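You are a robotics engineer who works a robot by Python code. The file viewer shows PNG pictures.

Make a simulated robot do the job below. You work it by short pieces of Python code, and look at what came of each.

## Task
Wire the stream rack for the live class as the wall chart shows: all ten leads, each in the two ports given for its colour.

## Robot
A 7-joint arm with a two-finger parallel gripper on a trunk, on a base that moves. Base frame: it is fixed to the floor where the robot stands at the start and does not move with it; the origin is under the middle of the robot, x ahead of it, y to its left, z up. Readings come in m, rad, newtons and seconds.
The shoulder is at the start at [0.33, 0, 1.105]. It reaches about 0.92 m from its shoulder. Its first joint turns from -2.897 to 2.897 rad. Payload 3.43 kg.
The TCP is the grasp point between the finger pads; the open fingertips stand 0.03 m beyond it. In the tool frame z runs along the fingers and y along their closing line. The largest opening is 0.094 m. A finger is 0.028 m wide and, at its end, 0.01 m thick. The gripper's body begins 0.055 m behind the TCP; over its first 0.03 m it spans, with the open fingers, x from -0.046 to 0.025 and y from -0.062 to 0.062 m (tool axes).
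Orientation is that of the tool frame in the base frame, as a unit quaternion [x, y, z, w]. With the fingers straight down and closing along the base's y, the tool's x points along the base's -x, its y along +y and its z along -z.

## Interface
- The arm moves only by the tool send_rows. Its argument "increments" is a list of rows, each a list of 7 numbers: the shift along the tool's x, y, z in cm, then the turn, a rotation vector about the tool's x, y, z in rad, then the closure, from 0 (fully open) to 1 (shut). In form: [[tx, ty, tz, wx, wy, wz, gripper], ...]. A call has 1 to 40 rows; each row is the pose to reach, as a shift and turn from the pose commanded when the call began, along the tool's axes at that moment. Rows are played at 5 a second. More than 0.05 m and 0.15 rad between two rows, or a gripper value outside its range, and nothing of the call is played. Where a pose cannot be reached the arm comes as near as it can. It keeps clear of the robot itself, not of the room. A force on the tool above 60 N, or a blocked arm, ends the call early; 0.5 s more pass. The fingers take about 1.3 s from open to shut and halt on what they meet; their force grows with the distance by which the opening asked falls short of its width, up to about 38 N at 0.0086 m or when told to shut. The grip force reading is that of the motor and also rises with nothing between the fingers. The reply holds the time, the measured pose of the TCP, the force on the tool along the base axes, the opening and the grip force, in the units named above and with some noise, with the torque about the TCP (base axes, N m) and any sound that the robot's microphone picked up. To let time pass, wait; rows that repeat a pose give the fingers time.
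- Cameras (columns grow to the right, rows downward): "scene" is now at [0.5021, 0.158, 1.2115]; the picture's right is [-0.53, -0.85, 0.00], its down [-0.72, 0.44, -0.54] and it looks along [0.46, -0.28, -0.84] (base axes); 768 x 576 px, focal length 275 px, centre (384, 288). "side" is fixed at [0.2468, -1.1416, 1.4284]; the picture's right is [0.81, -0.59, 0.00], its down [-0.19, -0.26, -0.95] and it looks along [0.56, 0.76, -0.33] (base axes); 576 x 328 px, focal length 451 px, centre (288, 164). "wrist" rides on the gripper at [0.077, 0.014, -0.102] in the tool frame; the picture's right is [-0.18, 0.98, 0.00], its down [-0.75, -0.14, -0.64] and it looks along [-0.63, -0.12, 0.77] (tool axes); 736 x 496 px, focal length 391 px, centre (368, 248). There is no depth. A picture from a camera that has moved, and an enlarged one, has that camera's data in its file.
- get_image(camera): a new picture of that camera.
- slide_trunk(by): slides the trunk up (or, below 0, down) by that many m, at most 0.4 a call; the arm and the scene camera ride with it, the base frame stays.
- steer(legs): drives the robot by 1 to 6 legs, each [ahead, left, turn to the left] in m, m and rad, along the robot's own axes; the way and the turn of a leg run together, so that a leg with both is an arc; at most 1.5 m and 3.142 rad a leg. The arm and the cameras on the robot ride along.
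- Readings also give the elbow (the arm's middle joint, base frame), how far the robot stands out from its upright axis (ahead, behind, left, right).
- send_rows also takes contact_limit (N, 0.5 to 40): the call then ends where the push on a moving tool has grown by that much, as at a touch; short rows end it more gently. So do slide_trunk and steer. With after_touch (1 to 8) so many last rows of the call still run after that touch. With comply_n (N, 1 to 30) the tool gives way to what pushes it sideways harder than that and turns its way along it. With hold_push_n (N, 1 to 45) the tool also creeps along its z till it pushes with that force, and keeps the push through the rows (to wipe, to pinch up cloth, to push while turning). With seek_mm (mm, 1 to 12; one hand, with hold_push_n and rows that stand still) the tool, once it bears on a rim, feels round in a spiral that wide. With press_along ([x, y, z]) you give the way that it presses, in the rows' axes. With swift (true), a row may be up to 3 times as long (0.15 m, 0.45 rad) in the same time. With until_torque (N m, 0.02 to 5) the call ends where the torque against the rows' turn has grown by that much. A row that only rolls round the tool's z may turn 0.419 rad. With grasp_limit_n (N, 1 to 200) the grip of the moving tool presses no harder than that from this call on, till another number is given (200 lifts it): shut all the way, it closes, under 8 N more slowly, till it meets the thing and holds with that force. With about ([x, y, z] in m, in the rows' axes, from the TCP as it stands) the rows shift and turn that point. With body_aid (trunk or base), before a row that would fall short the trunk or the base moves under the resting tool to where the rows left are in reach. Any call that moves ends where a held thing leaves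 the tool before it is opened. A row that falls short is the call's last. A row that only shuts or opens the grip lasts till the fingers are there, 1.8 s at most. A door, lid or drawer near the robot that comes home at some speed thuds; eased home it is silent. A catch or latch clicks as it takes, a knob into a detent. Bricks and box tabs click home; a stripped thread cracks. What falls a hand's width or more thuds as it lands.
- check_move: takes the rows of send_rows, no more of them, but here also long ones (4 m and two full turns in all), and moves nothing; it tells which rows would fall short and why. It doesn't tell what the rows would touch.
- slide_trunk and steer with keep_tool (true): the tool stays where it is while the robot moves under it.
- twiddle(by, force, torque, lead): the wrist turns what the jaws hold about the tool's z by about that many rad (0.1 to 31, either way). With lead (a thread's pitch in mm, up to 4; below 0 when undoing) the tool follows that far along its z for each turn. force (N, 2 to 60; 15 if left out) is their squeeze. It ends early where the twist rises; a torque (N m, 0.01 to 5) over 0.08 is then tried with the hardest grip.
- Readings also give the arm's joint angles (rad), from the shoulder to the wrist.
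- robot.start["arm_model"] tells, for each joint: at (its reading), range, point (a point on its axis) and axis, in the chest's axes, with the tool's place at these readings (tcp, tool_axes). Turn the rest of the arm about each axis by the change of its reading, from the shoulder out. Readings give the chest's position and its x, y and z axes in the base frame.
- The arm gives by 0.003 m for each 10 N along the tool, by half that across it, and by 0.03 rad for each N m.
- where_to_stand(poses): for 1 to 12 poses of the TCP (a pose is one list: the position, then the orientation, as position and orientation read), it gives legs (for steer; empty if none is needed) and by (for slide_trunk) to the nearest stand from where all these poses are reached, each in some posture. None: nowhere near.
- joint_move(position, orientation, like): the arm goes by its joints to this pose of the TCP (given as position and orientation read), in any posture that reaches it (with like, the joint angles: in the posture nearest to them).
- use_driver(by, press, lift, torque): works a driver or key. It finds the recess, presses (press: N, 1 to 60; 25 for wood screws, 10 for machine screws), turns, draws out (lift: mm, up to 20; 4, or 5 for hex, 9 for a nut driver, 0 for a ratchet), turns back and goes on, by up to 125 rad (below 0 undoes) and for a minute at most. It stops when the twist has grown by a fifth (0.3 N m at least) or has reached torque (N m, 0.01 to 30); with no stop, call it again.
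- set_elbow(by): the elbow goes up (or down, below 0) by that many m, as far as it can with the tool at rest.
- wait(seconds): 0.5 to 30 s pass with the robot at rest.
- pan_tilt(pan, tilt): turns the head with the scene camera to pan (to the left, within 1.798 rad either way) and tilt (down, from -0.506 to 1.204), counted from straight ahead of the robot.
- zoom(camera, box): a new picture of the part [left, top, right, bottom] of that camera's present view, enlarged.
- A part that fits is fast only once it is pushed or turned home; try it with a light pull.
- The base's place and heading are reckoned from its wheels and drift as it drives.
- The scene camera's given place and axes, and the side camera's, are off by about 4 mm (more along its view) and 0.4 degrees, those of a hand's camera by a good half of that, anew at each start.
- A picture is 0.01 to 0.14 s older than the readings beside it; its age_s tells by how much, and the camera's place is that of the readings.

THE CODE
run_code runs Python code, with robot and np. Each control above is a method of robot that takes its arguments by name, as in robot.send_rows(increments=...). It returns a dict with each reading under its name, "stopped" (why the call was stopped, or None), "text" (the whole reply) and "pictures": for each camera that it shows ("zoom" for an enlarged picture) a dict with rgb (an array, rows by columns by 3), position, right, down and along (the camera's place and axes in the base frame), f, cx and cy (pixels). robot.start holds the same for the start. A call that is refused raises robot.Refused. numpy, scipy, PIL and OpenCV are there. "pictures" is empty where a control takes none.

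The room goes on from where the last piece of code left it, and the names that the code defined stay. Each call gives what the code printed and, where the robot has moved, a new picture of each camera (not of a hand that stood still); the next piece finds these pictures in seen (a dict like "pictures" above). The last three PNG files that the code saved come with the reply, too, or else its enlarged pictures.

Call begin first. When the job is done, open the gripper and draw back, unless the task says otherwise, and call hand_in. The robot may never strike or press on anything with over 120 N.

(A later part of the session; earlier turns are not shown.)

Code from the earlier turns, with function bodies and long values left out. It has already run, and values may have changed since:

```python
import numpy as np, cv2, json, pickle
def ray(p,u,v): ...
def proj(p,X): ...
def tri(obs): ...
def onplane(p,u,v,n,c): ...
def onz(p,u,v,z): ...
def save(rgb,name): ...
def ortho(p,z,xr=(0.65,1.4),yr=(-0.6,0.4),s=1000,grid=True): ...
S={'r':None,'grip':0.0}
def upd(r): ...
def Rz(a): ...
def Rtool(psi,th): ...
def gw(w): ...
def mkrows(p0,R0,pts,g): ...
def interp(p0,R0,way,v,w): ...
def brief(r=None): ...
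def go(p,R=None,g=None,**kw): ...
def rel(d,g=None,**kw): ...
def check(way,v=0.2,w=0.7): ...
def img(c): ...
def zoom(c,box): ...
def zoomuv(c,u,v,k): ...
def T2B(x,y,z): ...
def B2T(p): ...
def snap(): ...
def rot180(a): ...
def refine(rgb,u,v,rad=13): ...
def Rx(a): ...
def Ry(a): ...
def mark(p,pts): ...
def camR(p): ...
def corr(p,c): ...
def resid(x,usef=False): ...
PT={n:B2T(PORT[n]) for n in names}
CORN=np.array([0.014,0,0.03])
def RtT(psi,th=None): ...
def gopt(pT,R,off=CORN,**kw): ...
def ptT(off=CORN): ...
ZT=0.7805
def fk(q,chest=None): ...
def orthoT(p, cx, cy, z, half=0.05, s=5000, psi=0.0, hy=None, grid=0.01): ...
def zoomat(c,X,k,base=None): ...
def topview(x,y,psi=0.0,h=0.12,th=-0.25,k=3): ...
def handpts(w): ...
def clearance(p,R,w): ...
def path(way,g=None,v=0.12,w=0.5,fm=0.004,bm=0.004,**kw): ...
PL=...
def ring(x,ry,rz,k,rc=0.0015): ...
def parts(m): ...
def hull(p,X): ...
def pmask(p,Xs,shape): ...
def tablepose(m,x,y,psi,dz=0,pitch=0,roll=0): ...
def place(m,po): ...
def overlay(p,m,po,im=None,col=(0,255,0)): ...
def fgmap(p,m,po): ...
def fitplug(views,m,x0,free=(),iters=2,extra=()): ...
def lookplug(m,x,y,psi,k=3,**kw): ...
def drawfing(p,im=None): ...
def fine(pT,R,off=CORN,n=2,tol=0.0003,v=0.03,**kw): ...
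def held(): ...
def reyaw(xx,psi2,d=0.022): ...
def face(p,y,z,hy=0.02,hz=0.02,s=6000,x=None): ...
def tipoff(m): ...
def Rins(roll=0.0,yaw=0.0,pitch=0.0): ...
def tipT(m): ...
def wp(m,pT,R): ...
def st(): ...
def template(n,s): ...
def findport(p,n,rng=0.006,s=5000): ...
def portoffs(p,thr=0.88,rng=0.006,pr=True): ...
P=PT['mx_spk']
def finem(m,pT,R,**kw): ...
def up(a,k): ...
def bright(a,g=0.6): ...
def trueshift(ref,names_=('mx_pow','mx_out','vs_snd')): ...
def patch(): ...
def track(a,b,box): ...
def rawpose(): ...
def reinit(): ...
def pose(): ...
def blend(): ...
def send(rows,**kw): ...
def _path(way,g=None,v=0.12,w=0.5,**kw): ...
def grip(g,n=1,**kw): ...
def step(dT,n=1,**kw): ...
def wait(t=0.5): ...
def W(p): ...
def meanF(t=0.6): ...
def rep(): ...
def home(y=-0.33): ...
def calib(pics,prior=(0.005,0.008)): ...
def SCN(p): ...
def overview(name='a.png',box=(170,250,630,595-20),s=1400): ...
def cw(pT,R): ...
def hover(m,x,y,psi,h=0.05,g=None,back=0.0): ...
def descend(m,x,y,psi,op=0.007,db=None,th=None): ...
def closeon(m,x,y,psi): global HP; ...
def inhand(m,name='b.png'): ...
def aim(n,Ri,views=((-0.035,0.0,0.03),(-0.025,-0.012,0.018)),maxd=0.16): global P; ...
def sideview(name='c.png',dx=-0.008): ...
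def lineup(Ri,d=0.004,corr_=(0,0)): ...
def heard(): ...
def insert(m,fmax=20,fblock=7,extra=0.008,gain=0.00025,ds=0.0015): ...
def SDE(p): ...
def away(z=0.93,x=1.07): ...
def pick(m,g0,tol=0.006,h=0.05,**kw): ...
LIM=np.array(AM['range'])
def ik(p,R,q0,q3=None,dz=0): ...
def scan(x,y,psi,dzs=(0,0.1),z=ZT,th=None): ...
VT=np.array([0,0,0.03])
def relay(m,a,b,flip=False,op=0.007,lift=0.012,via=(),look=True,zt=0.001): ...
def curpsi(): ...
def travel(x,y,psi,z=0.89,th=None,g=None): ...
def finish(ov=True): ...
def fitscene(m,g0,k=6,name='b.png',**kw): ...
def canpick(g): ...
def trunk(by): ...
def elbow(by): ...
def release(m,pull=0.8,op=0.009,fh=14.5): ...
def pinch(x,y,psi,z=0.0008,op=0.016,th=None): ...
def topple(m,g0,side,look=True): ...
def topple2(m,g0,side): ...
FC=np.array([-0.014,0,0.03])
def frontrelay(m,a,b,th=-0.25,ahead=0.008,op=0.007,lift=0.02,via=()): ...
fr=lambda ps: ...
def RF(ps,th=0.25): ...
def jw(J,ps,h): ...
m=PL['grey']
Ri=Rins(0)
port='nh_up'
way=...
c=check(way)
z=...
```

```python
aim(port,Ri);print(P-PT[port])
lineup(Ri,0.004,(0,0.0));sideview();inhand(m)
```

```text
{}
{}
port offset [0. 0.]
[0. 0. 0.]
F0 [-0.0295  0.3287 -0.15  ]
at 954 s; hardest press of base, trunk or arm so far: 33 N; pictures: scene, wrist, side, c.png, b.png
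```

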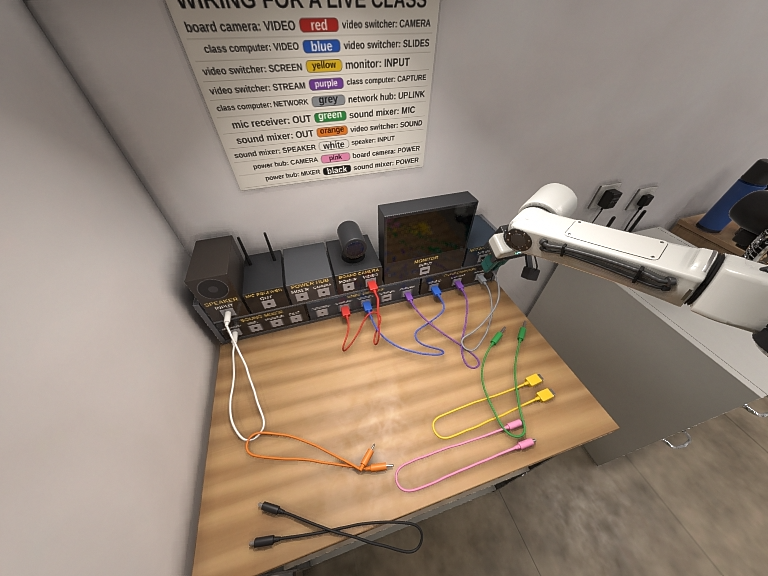

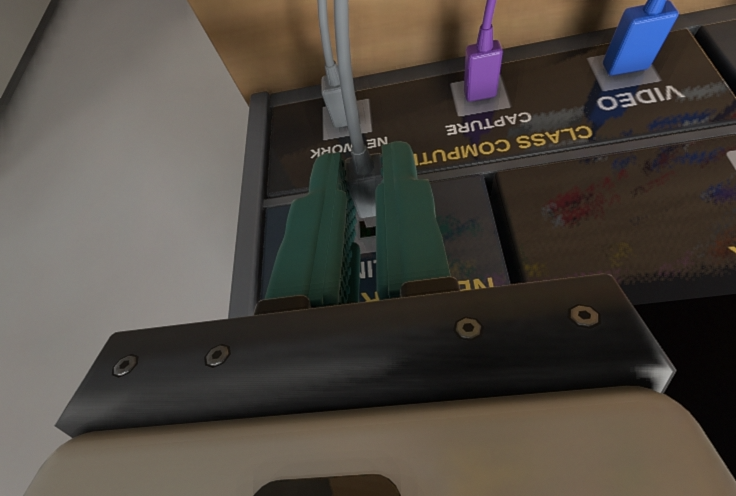

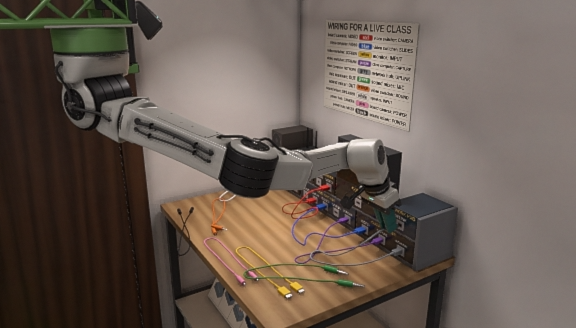

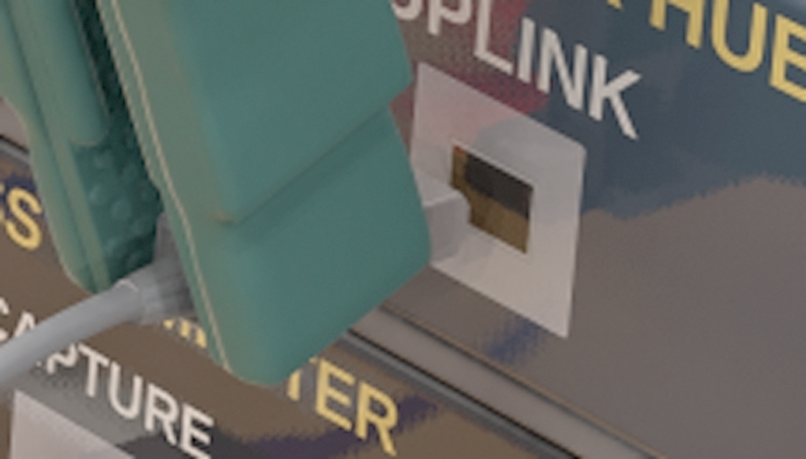

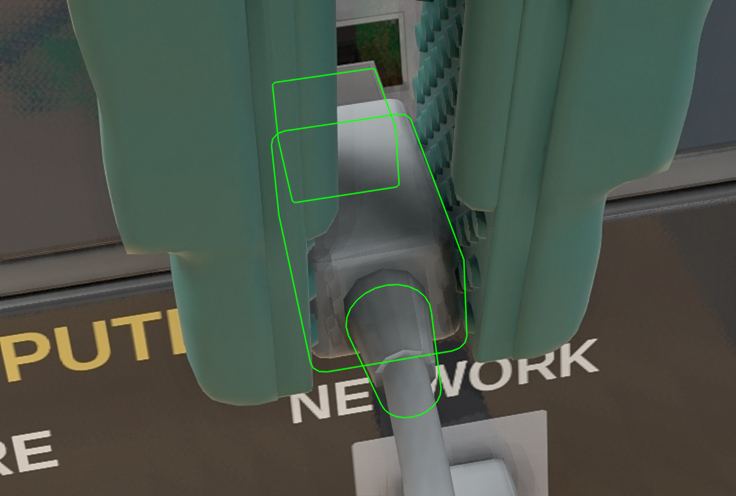

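```python
step([0,-0.0025,0.0003],2);wait();sideview();inhand(m)
```

```text
at 955 s; hardest press of base, trunk or arm so far: 33 N; pictures: scene, wrist, side, c.png, b.png
```

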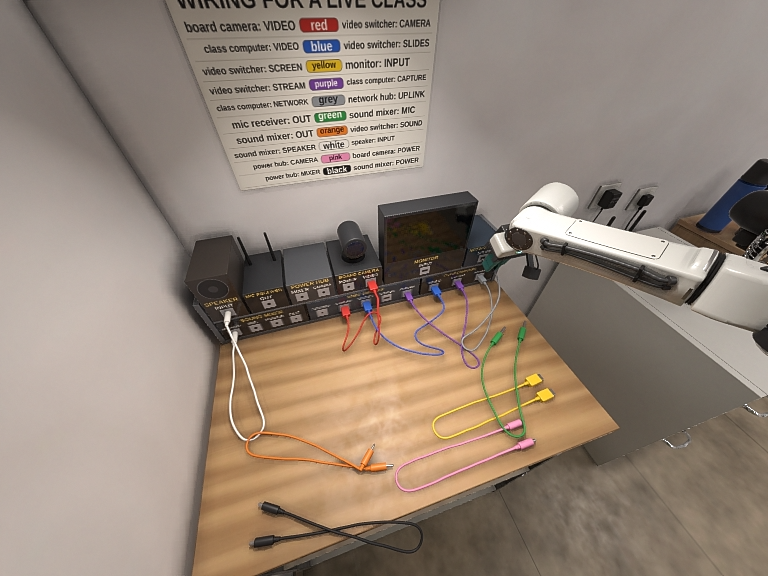

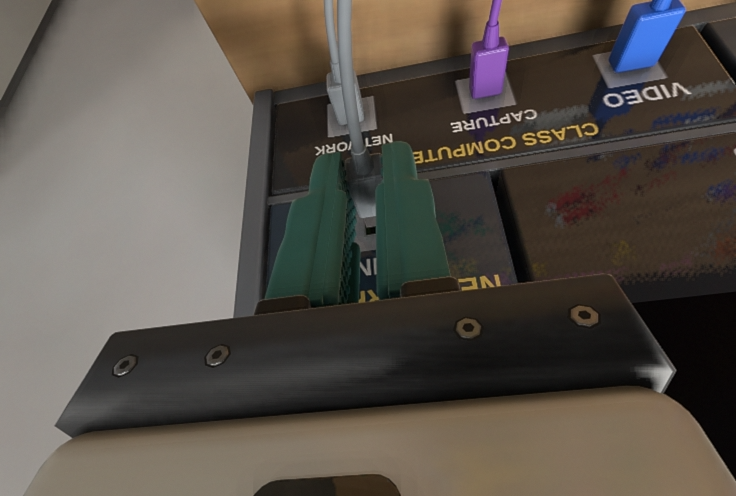

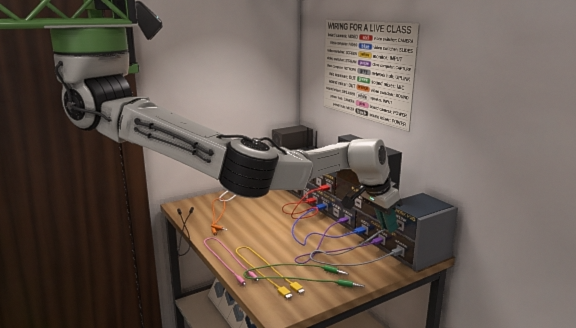

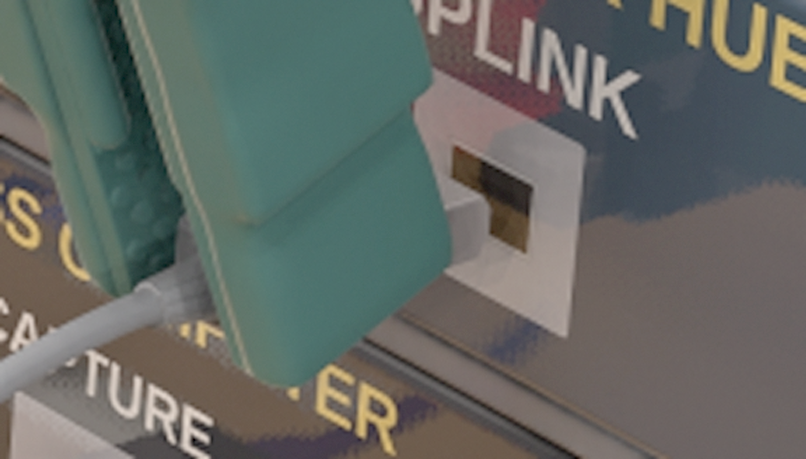

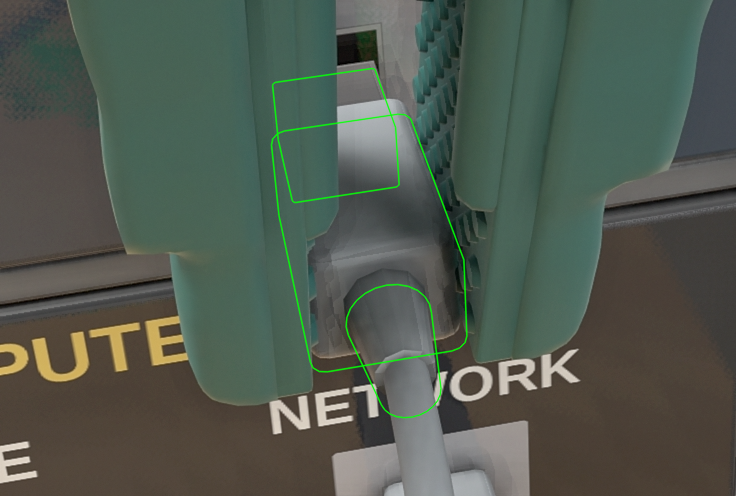

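```python
print(finish())
```

```text
[-2.5 -2.5  0.3] [ 0.1 -0.1  0.4] 
[-1.  -2.5  0.3] [0.  0.3 0.2] 
[ 0.5 -2.5  0.3] [ 0.  -0.4  0.2] 
[ 2.  -2.5  0.3] [-0.9 -1.1 -1.7] 
[ 3.5 -2.8 -0.1] [-1.8  0.1  0. ] 
[ 5.  -2.8 -0.1] [-3.8 -0.5  1.3] 
[ 6.5 -2.8  0.2] [-3.7 -1.1  1.1] 
[ 8.  -3.1  0.5] [-4.3 -1.7  1.5] 
[ 9.5 -3.5  0.8] [-7.3  1.  -0. ] 
[11.  -3.4  0.8] [-9.7  0.3  2.1] 
[12.5 -3.4  1. ] [-11.2   0.4   1.1] 
[14.  -3.4  1.1] [-7.9 -0.8 -0.2] heard: snap
snap
home [15.  -3.4  1.1] [-8.4 -0.1  0.5] []
home [16.  -3.4  1.1] [-9.8  0.5  0.7] []
home [17.  -3.4  1.1] [-13.1   0.5   1.2] []
home [18.  -3.4  1.1] [-16.    1.1   1.7] []
pull [ 2.  -0.9 -2.4] at [12.5 -3.4  1.1] []
True
at 986 s; hardest press of base, trunk or arm so far: 33 N; pictures: scene, wrist, side, c.png, a.png
```

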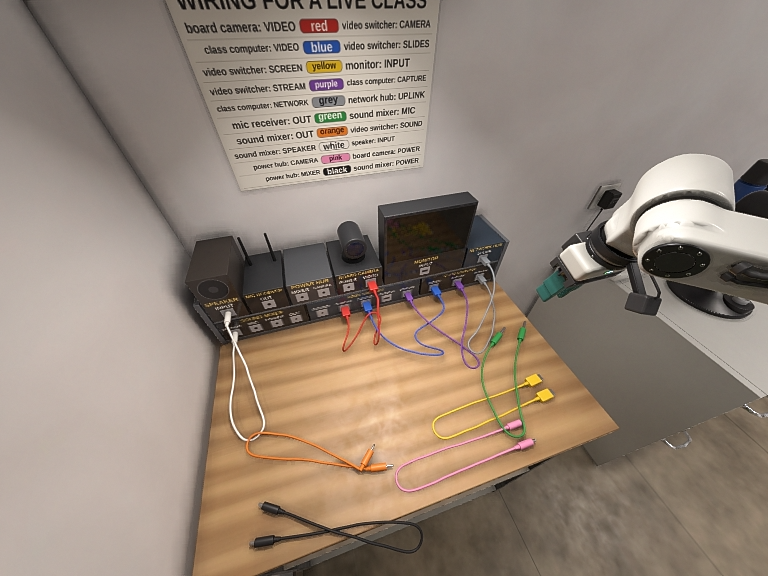

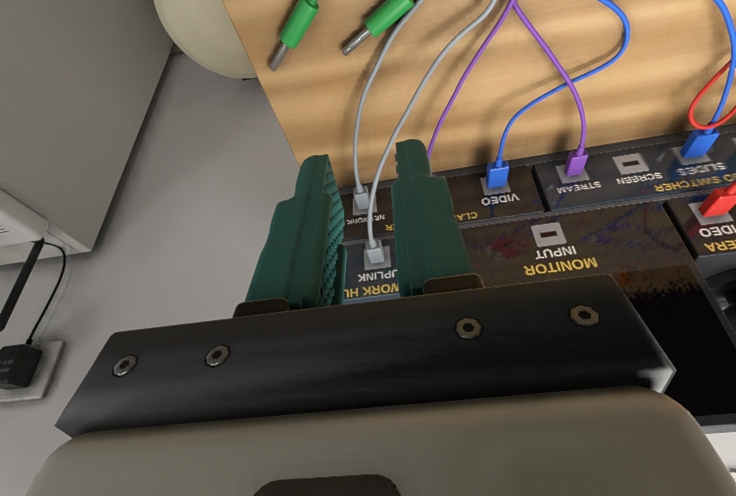

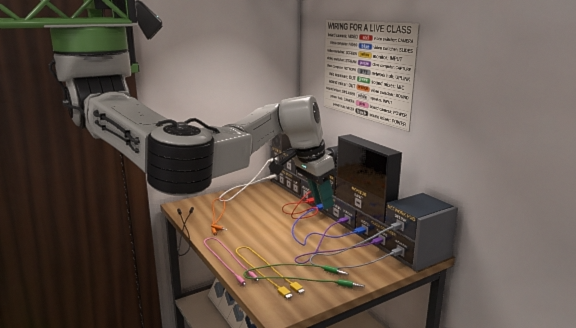

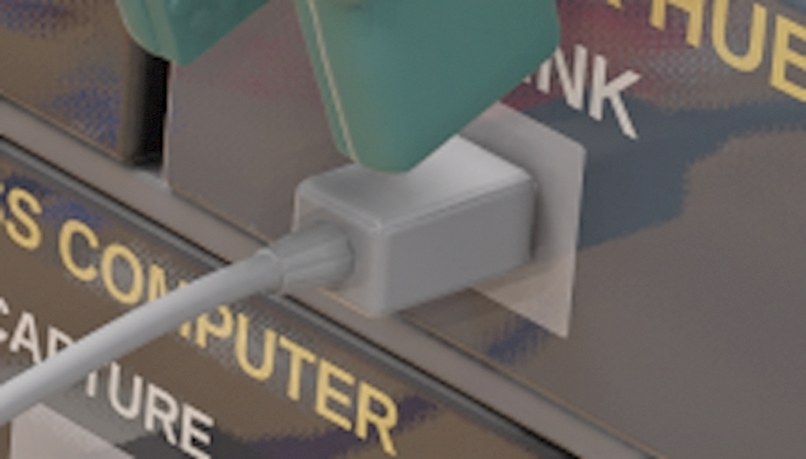

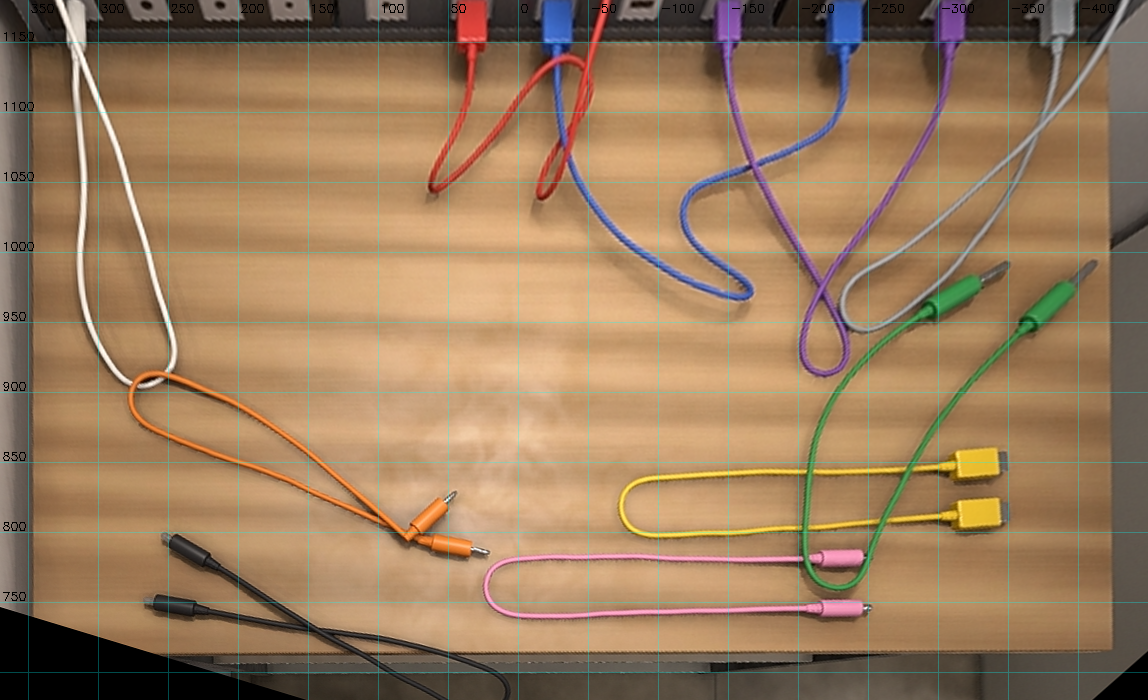

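```python
grip(gw(0.04));travel(0.83,0.05,-0.85,z=0.89)
m=PL['white']
hover(m,0.822,0.052,-0.85,h=0.06)
z=zoomat('wrist',T2B(0.805,0.06,ZT+0.005),2)
save(orthoT(z,0.81,0.065,ZT+0.006,0.05,6000,hy=0.07),'a.png')
save(rot180(z['rgb']),'b.png')
z=SCN(zoomat('scene',T2B(0.805,0.06,ZT+0.005),6));save(z['rgb'],'c.png')
```

```text
filter reset [ 0.053  -0.1885  0.0478]
at 993 s; hardest press of base, trunk or arm so far: 33 N; pictures: scene, wrist, side, a.png, b.png, c.png
```

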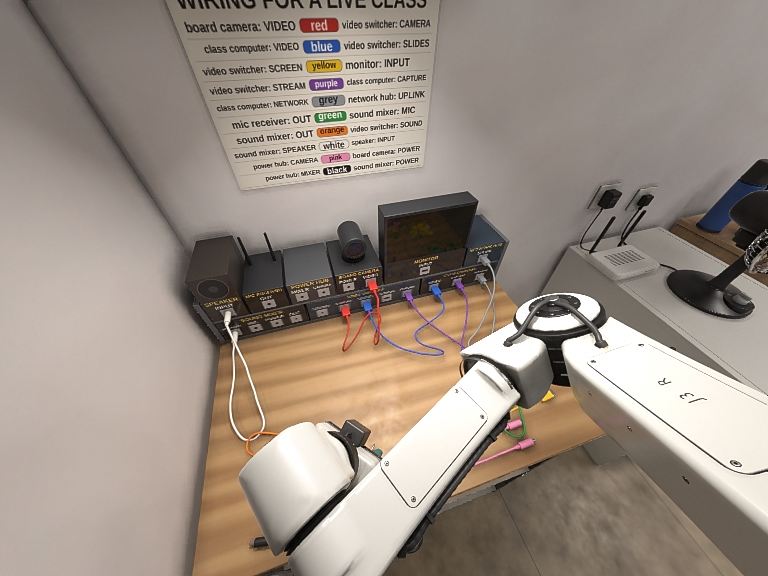

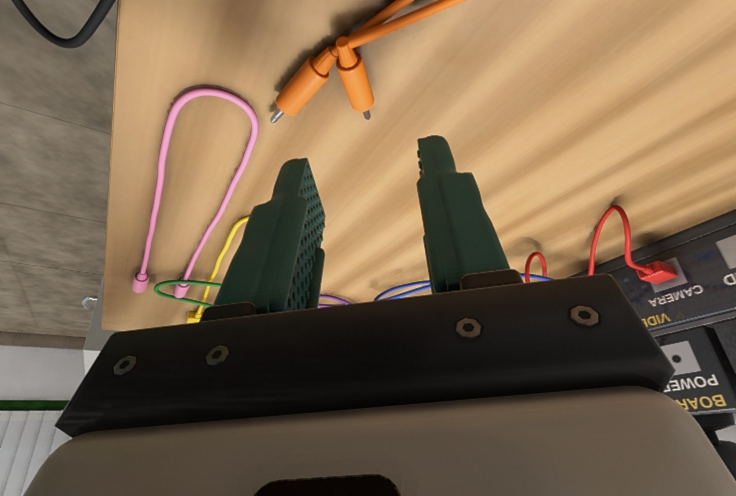

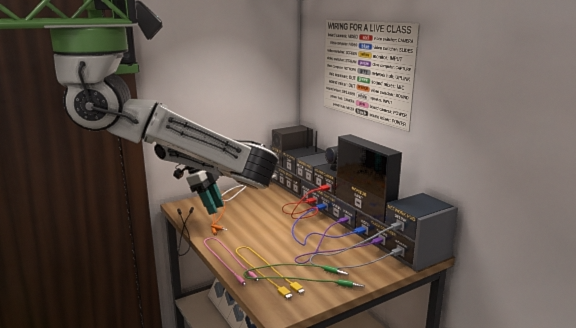

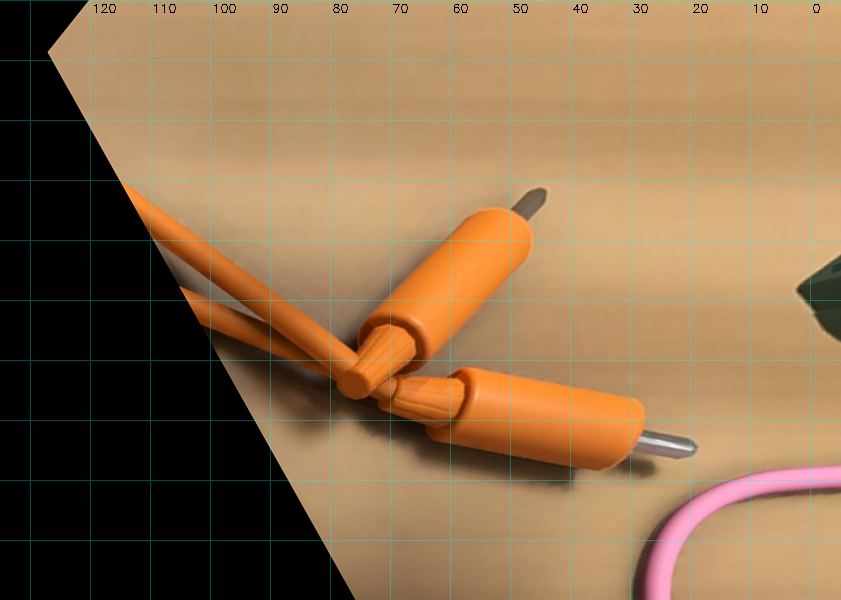

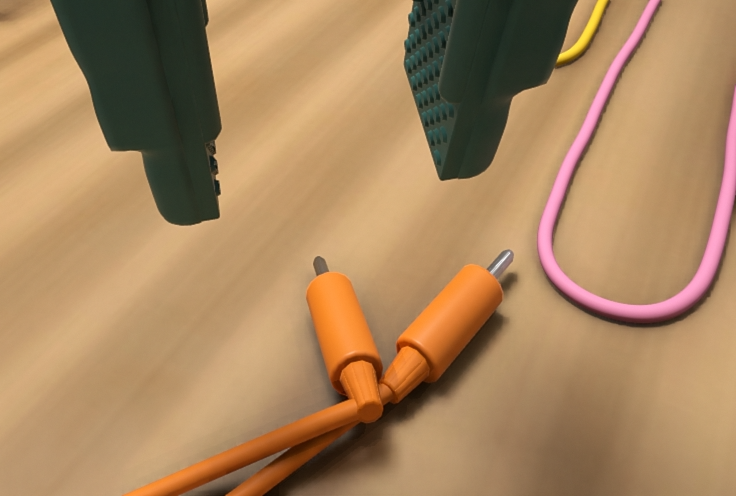

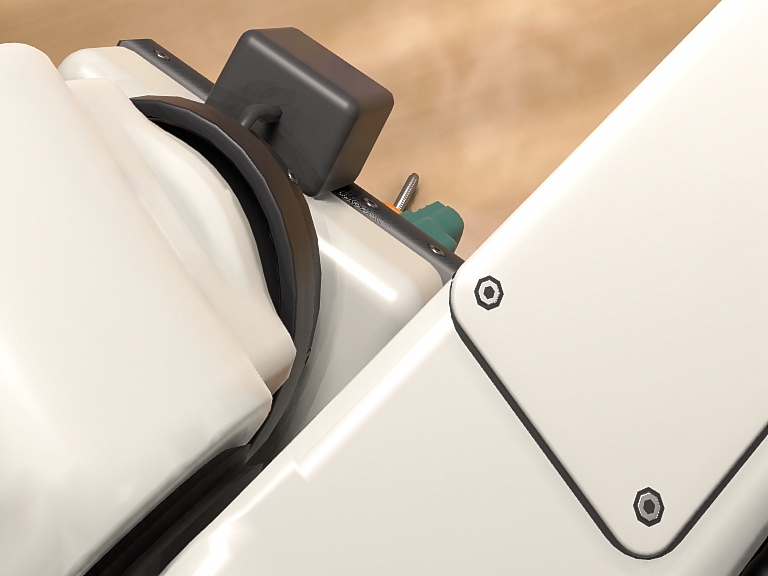

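```python
brief();print(ptT(),curpsi(),B2T(S['r']['elbow']),S['r']['chest position']);print(FC,CORN,VT)
print(S['r']['text'][:1500])
g0=np.array([0.822,0.051,-0.82])
for th in(-0.25,0.0):
  for psi in(-0.82,-1.6):
    R=RtT(psi,th);print(th,psi,check([(T2B(0.84,0.04,ZT+0.05)-R@FC,R),(T2B(0.84,0.04,ZT)-R@FC,R)]))
```

```text
p [0.8079 0.0016 0.8737] F [-0.3, -0.3, 0.2] M [0.01, 0.0, -0.01] w 0.0398 gf 0.1 q [ 0.43  1.12 -2.01  2.33  0.83 -1.97  2.83] stop None mean force: [-0.05, 0.06, 0.22] | hardest press of base, trunk or arm so far: 33 N | stops so far: 1
[0.8036 0.0735 0.8405] -0.8482692003953517 [ 0.805  -0.2056  1.0693] [0.4826, -0.1493, 1.2464]
[-0.014  0.     0.03 ] [0.014 0.    0.03 ] [0.   0.   0.03]
clock: 992.9
position: [0.8079, 0.0016, 0.8737]
orientation: [0.441, 0.876, -0.088, 0.176]
contact_force: [-0.3, -0.3, 0.2]
mean force: [-0.05, 0.06, 0.22]
moment: [0.01, 0.0, -0.01]
gripper_width: 0.0398
grasp_force: 0.1
joint angles: [0.428, 1.119, -2.011, 2.328, 0.833, -1.974, 2.827]
elbow: [0.7834, -0.2767, 1.0693]
trunk travel left (down, up): [-0.44, 0.17]
robot x, y, heading: [0.1541, -0.1235, -0.075]
stands out: [0.724, 0.45, 0.311, 0.307]
chest position: [0.4826, -0.1493, 1.2464]
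chest axes: [[0.997, -0.0776, -0.0002], [0.0776, 0.997, 0.0], [0.0002, 0.0, 1.0]]
head pan, tilt: [-0.298, 0.799]
hardest press of base, trunk or arm so far: 33 N
stops so far: 1
-0.25 -0.82 every row is in reach
-0.25 -1.6 every row is in reach
0.0 -0.82 every row is in reach
0.0 -1.6 every row is in reach
at 993 s; hardest press of base, trunk or arm so far: 33 N; pictures: scene, wrist, side
```

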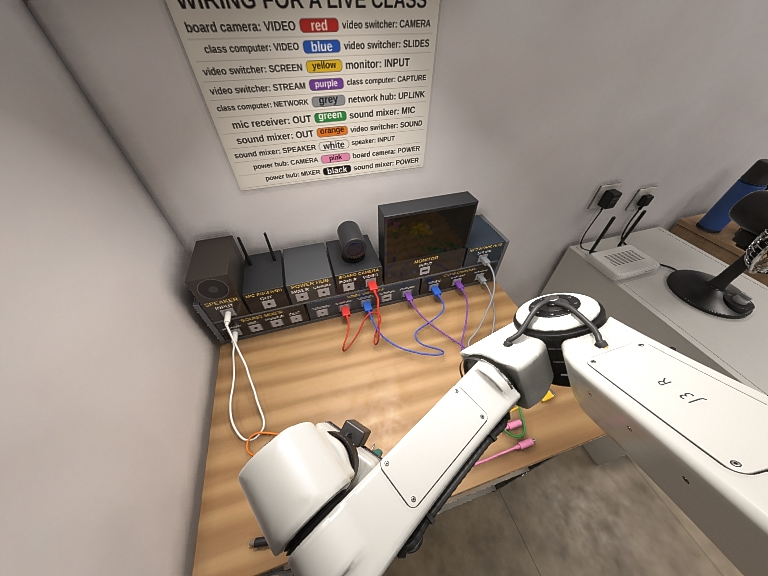

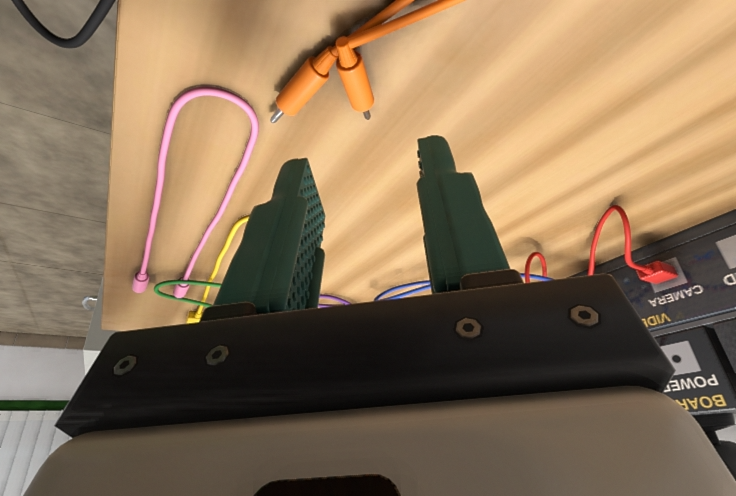

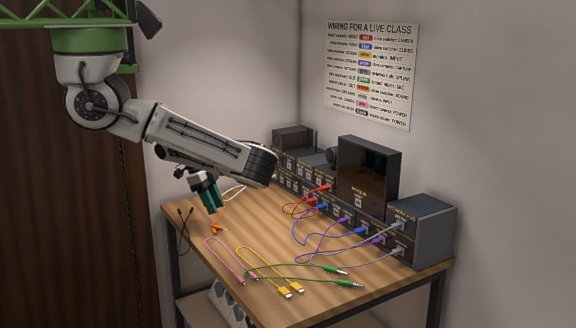

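```python
a=(0.8213,0.0502,-0.80);b=(0.868,0.015,-1.55)
frontrelay(m,a,b,th=-0.06,ahead=0.0165,op=0.005,lift=0.015,via=[(0.85,0.03,-1.1)])
brief();print(B2T(S['r']['elbow']))
```

```text
down 0.0004999999999999449 False
w 0.0103
p [ 0.8663 -0.0661  0.8878] F [-0.1, -0.4, 0.1] M [-0.03, -0.03, -0.01] w 0.0602 gf 0.0 q [ 0.86  0.98 -1.76  2.27  1.01 -1.75  2.97] stop None mean force: [-0.12, -0.03, -0.34] | hardest press of base, trunk or arm so far: 33 N | stops so far: 1
[ 0.7226 -0.3083  1.0325]
at 1005 s; hardest press of base, trunk or arm so far: 33 N; pictures: scene, wrist, side, b.png
```

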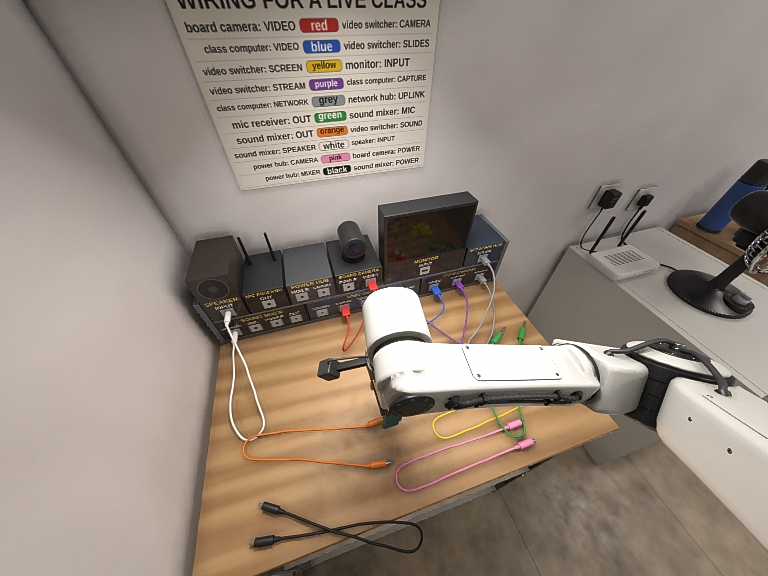

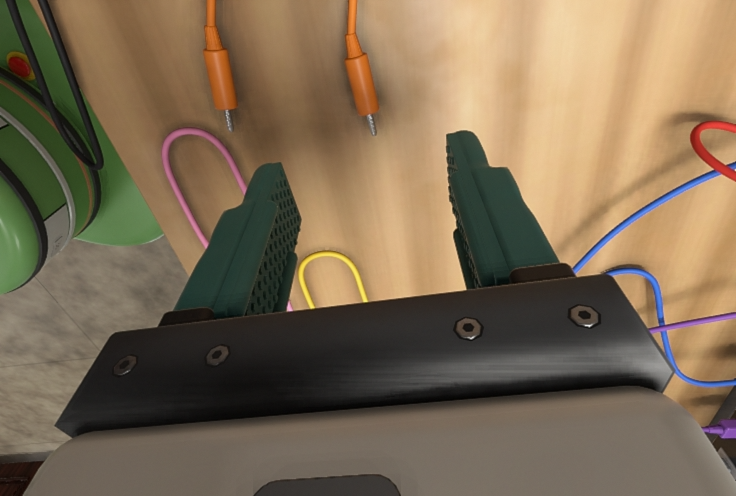

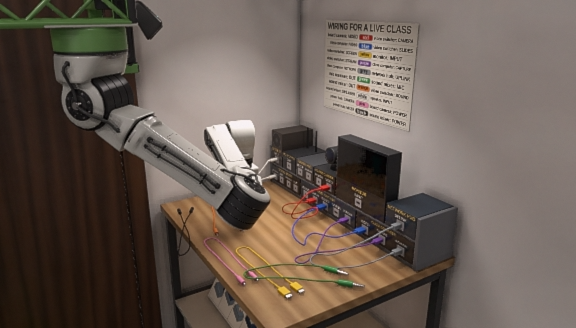

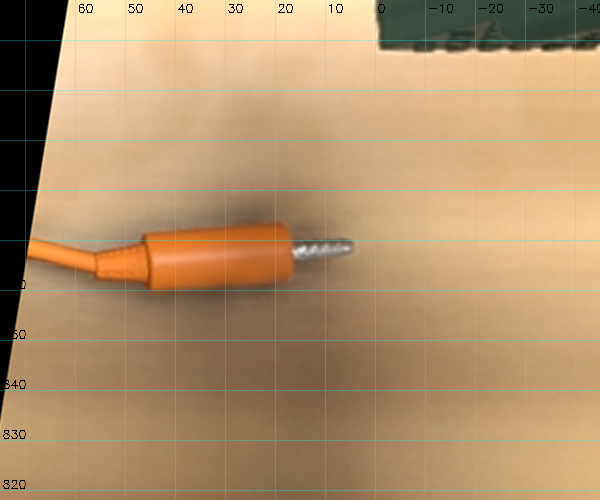

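```python
g0=np.array([0.868,0.018,-1.50]);print(canpick(g0))
xx=pick(m,g0);print(B2T(S['r']['elbow']))
```

```text
would fall short: row 3, 4, 5, 6 (row 3: joint 6, 7 at its end (1 is at the shoulder); short by 0.009 m and 0.105 rad; another posture of the arm reaches the last pose; with body_aid the robot looks for a place from which the rows are in reach)
filter reset [ 0.0032 -0.0153  0.0067]
filter reset [ 0.0032 -0.0152  0.0093]
filter reset [ 0.0032 -0.0166  0.0112]
plug [ 0.8681  0.0178 -1.4915]
touch [-0.  0. -4.] [1.1, -0.1, -0.6] False
w 0.0 gf 26.5 F [0.1, 0.6, 0.1]
in hand [-0.014   0.      0.0358]
filter reset [ 0.0036 -0.0158  0.0331]
[ 0.7525 -0.2477  1.0167]
at 1016 s; hardest press of base, trunk or arm so far: 33 N; pictures: scene, wrist, side, a.png, b.png
```

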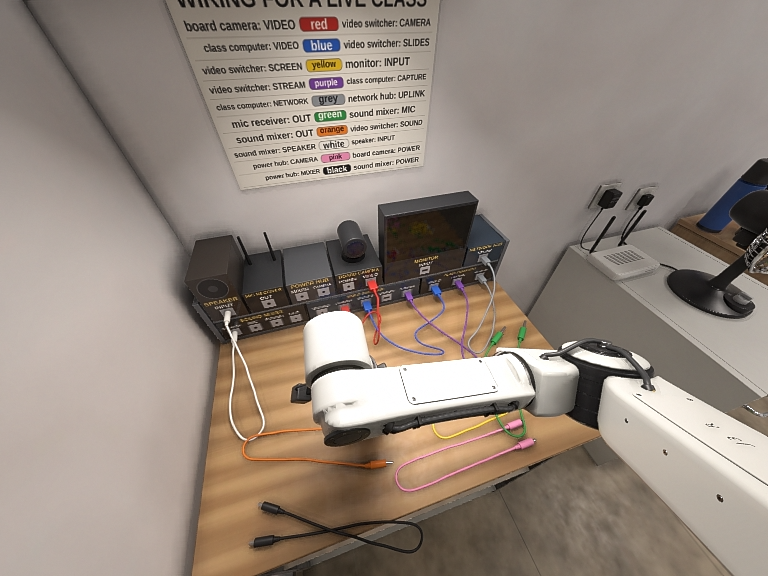

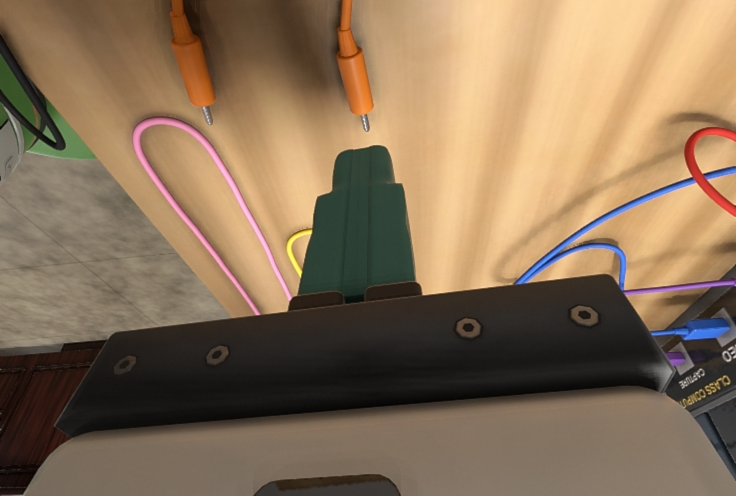

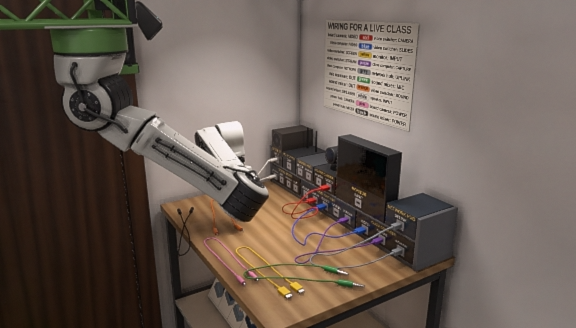

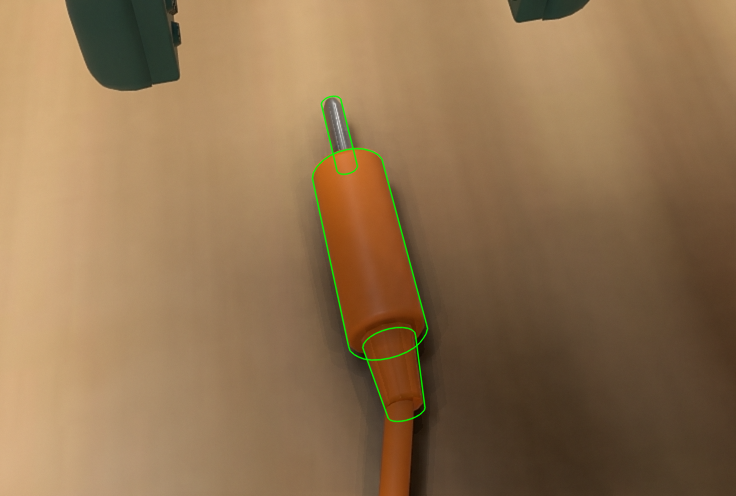

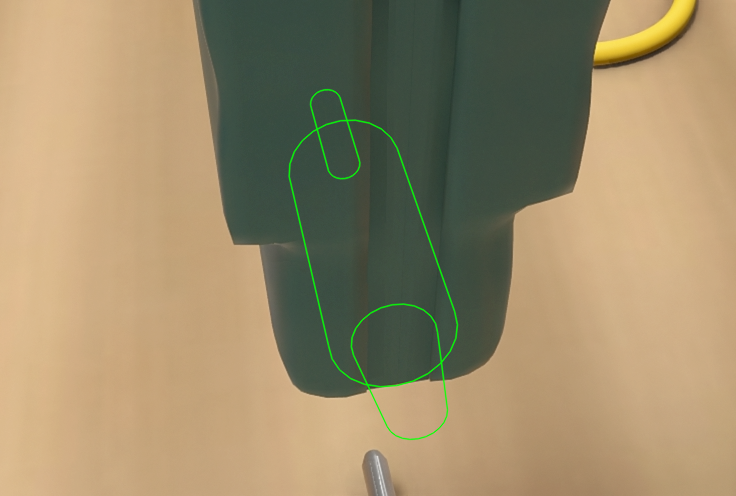

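```python
S['hold']=False;reinit();print(ptT(),curpsi());brief()
scan(0.868,0.018,-1.49,dzs=(0,0.14));print(LIM)
```

```text
[0.8692 0.0359 0.8406] -1.5042710508809325
p [ 0.8688 -0.0491  0.8729] F [0.7, -0.7, -0.8] M [0.01, 0.01, 0.01] w 0.0 gf 26.5 q [ 0.64  0.93 -1.73  2.16  0.92 -2.01  3.01] stop None mean force: [0.1, -0.29, -0.09] | hardest press of base, trunk or arm so far: 33 N | stops so far: 1
0 [ 0.14  0.29 -1.    1.8  -0.06 -2.24  2.28] err 0.000 margin -0.23 elbow [ 0.62 -0.09  0.89]
0 [ 0.4   0.44 -1.4   1.86  0.22 -2.25  2.52] err 0.000 margin -0.24 elbow [ 0.66 -0.13  0.91]
0 [ 0.5   0.85 -1.8   1.96  0.77 -2.06  3.  ] err 0.000 margin -0.05 elbow [ 0.75 -0.2   0.99]
0 [ 0.28  1.45 -2.2   2.01  1.25 -1.46  3.35] err 0.000 margin -0.35 elbow [ 0.85 -0.17  1.18]
0 [ 0.02  1.73 -2.5   2.02  1.44 -1.05  3.45] err 0.000 margin -0.45 elbow [ 0.86 -0.09  1.27]
0.14 [ 0.12  0.22 -1.    1.43 -0.1  -1.84  2.33] err 0.000 margin 0.17 elbow [ 0.6  -0.08  1.03]
0.14 [ 0.38  0.32 -1.4   1.47  0.07 -1.85  2.47] err 0.000 margin 0.16 elbow [ 0.62 -0.11  1.04]
0.14 [ 0.48  0.59 -1.8   1.55  0.43 -1.8   2.77] err 0.000 margin 0.21 elbow [ 0.69 -0.16  1.07]
0.14 [ 0.3   1.05 -2.2   1.63  0.94 -1.47  3.18] err 0.000 margin -0.18 elbow [ 0.8  -0.16  1.18]
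0.14 [ 0.05  1.33 -2.5   1.66  1.22 -1.1   3.38] err 0.000 margin -0.38 elbow [ 0.85 -0.09  1.27]
[[-2.8623  2.8623]
 [-1.1519  2.1642]
 [-2.5656  2.5656]
 [ 0.0349  2.5656]
 [-2.8623  2.8623]
 [-2.0071  2.0071]
 [-3.002   3.002 ]]
at 1016 s; hardest press of base, trunk or arm so far: 33 N; pictures: none, as the robot has not moved
```

```python
def pick(m,g0,tol=0.006,h=0.05,**kw):
    c=canpick(g0)
    if 'every' not in c: raise Exception(c)
    hover(m,*g0,h=h);xx,z=lookplug(m,*g0)
    if np.hypot(*(xx[:2]-g0[:2]))>tol or abs(xx[2]-g0[2])>0.15: raise Exception('fit far off')
    c=canpick(xx)
    if 'every' not in c: raise Exception(c)
    descend(m,*xx,**kw);closeon(m,*xx);step([0,0,0.03],5);wait();inhand(m);return xx
grip(gw(0.04))
trunk(1.39-S['r']['chest position'][2]);print(np.round(S['r']['joint angles'],2),B2T(S['r']['elbow']))
g0=np.array([0.868,0.018,-1.49]);print(canpick(g0))
```

```text
None [0.4822, -0.1471, 1.3911] [-0.586, 0.024]
[ 0.65  0.82 -1.97  1.84  0.7  -1.69  2.91] [ 0.7267 -0.2324  1.131 ]
every row is in reach
at 1021 s; hardest press of base, trunk or arm so far: 33 N; pictures: scene, wrist, side
```

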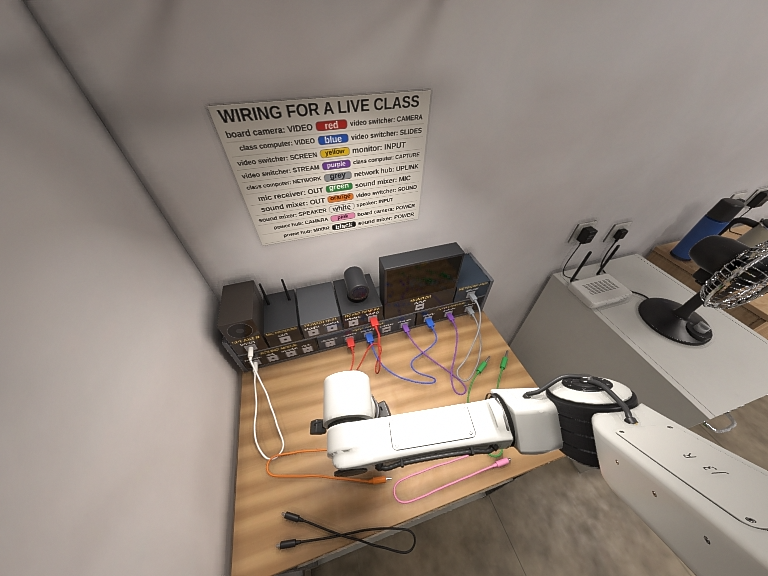

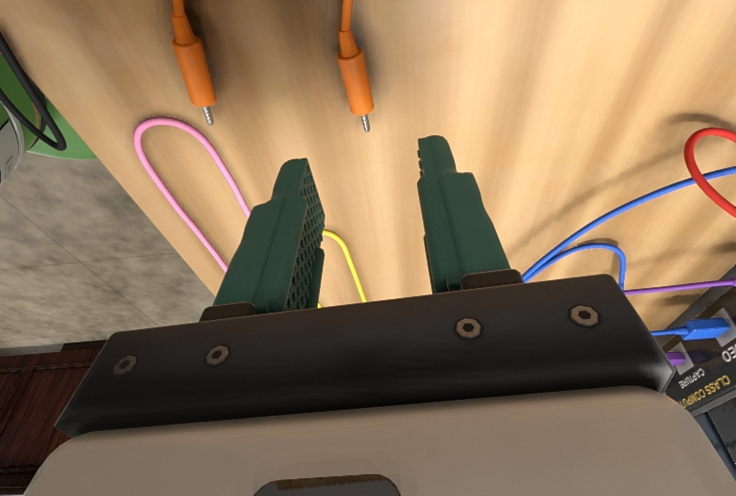

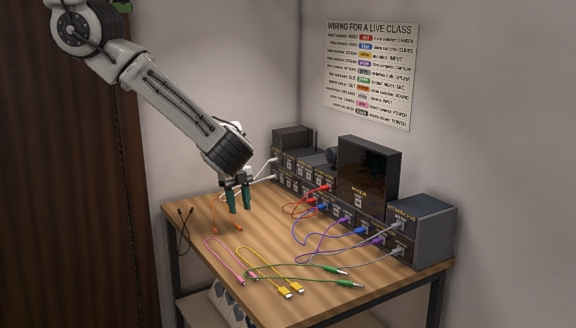

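```python
xx=pick(m,g0);print(B2T(S['r']['elbow']))
```

```text
plug [ 0.8685  0.0186 -1.4962]
touch [-0.  -0.  -1.5] [-0.2, -1.1, 0.4] True
w 0.0106 gf 38.1 F [-0.1, 0.1, 0.9]
in hand [-0.014   0.      0.0358]
[ 0.7259 -0.1782  1.1112]
at 1032 s; hardest press of base, trunk or arm so far: 33 N; pictures: scene, wrist, side, a.png, b.png
```

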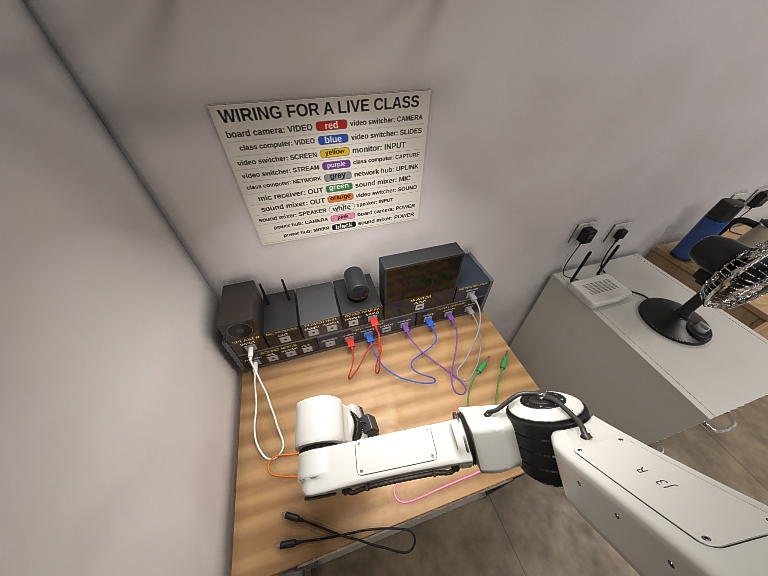

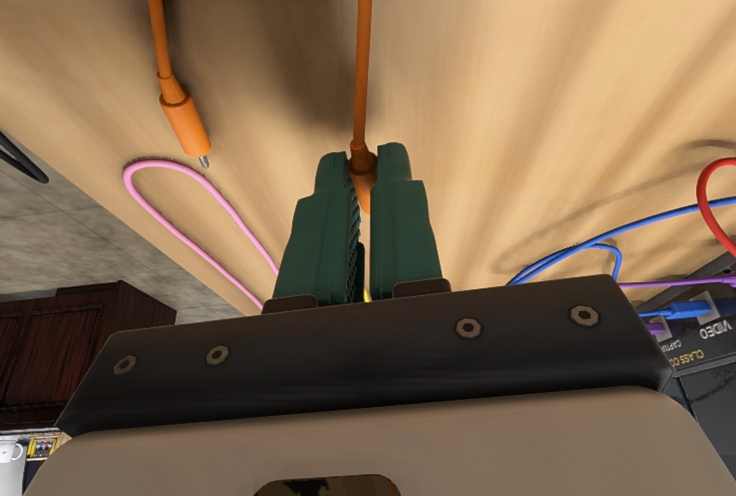

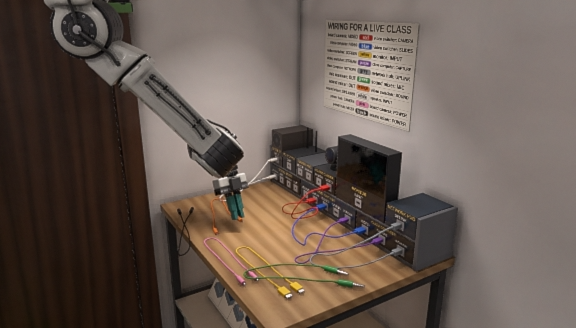

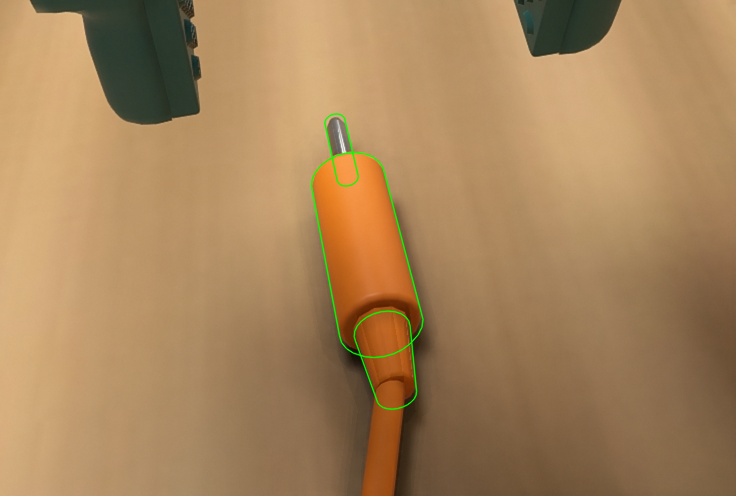

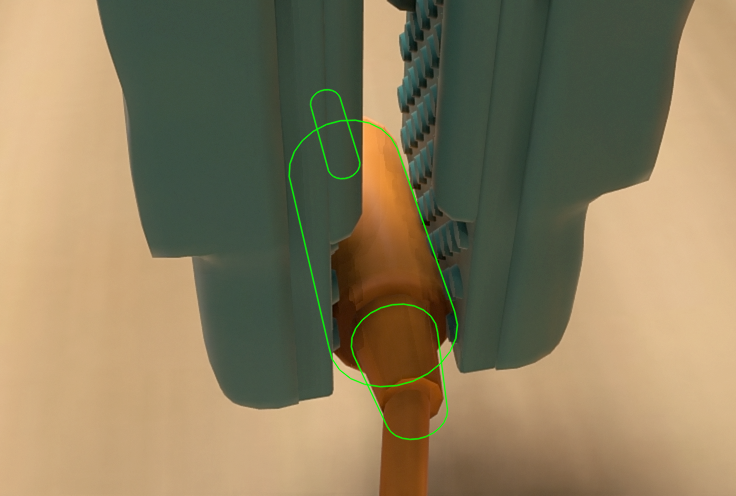

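```python
Ri=Rins(0);port='mx_out'
way=[wp(m,[0.92,0.04,0.85],Rins(0,-1.0)),wp(m,[1.0,0.10,0.86],Rins(0,-0.3))]
c=check(way);assert 'every' in c,c
path(way,v=0.08);trunk(1.24-S['r']['chest position'][2]);print(np.round(S['r']['joint angles'],2),B2T(S['r']['elbow']))
if B2T(S['r']['elbow'])[2]<1.08: elbow(1.1-B2T(S['r']['elbow'])[2])
way=[wp(m,[1.10,0.159,0.853],Ri)];c=check(way);assert 'every' in c,c
path(way,v=0.08);aim(port,Ri);lineup(Ri,0.004,(0,0.0005));sideview();inhand(m);print(B2T(S['r']['elbow']))
```

```text
None [0.4819, -0.149, 1.2386] [-0.435, 0.175]
[ 0.39  1.29 -1.91  2.    0.81 -1.56  2.04] [ 0.8337 -0.2005  1.1264]
{'mx_mic': (-1.8, 0.4), 'mx_pow': (-1.6, 0.8), 'vs_snd': (-1.5, 0.0)}
{'mx_mic': (-1.8, 1.2), 'mx_pow': (-1.7, 1.8)}
port offset [-1.7  1.5]
F0 [ 0.0701  0.3376 -0.46  ]
[ 0.8479 -0.1177  1.1256]
at 1045 s; hardest press of base, trunk or arm so far: 33 N; pictures: scene, wrist, side, c.png, b.png
```

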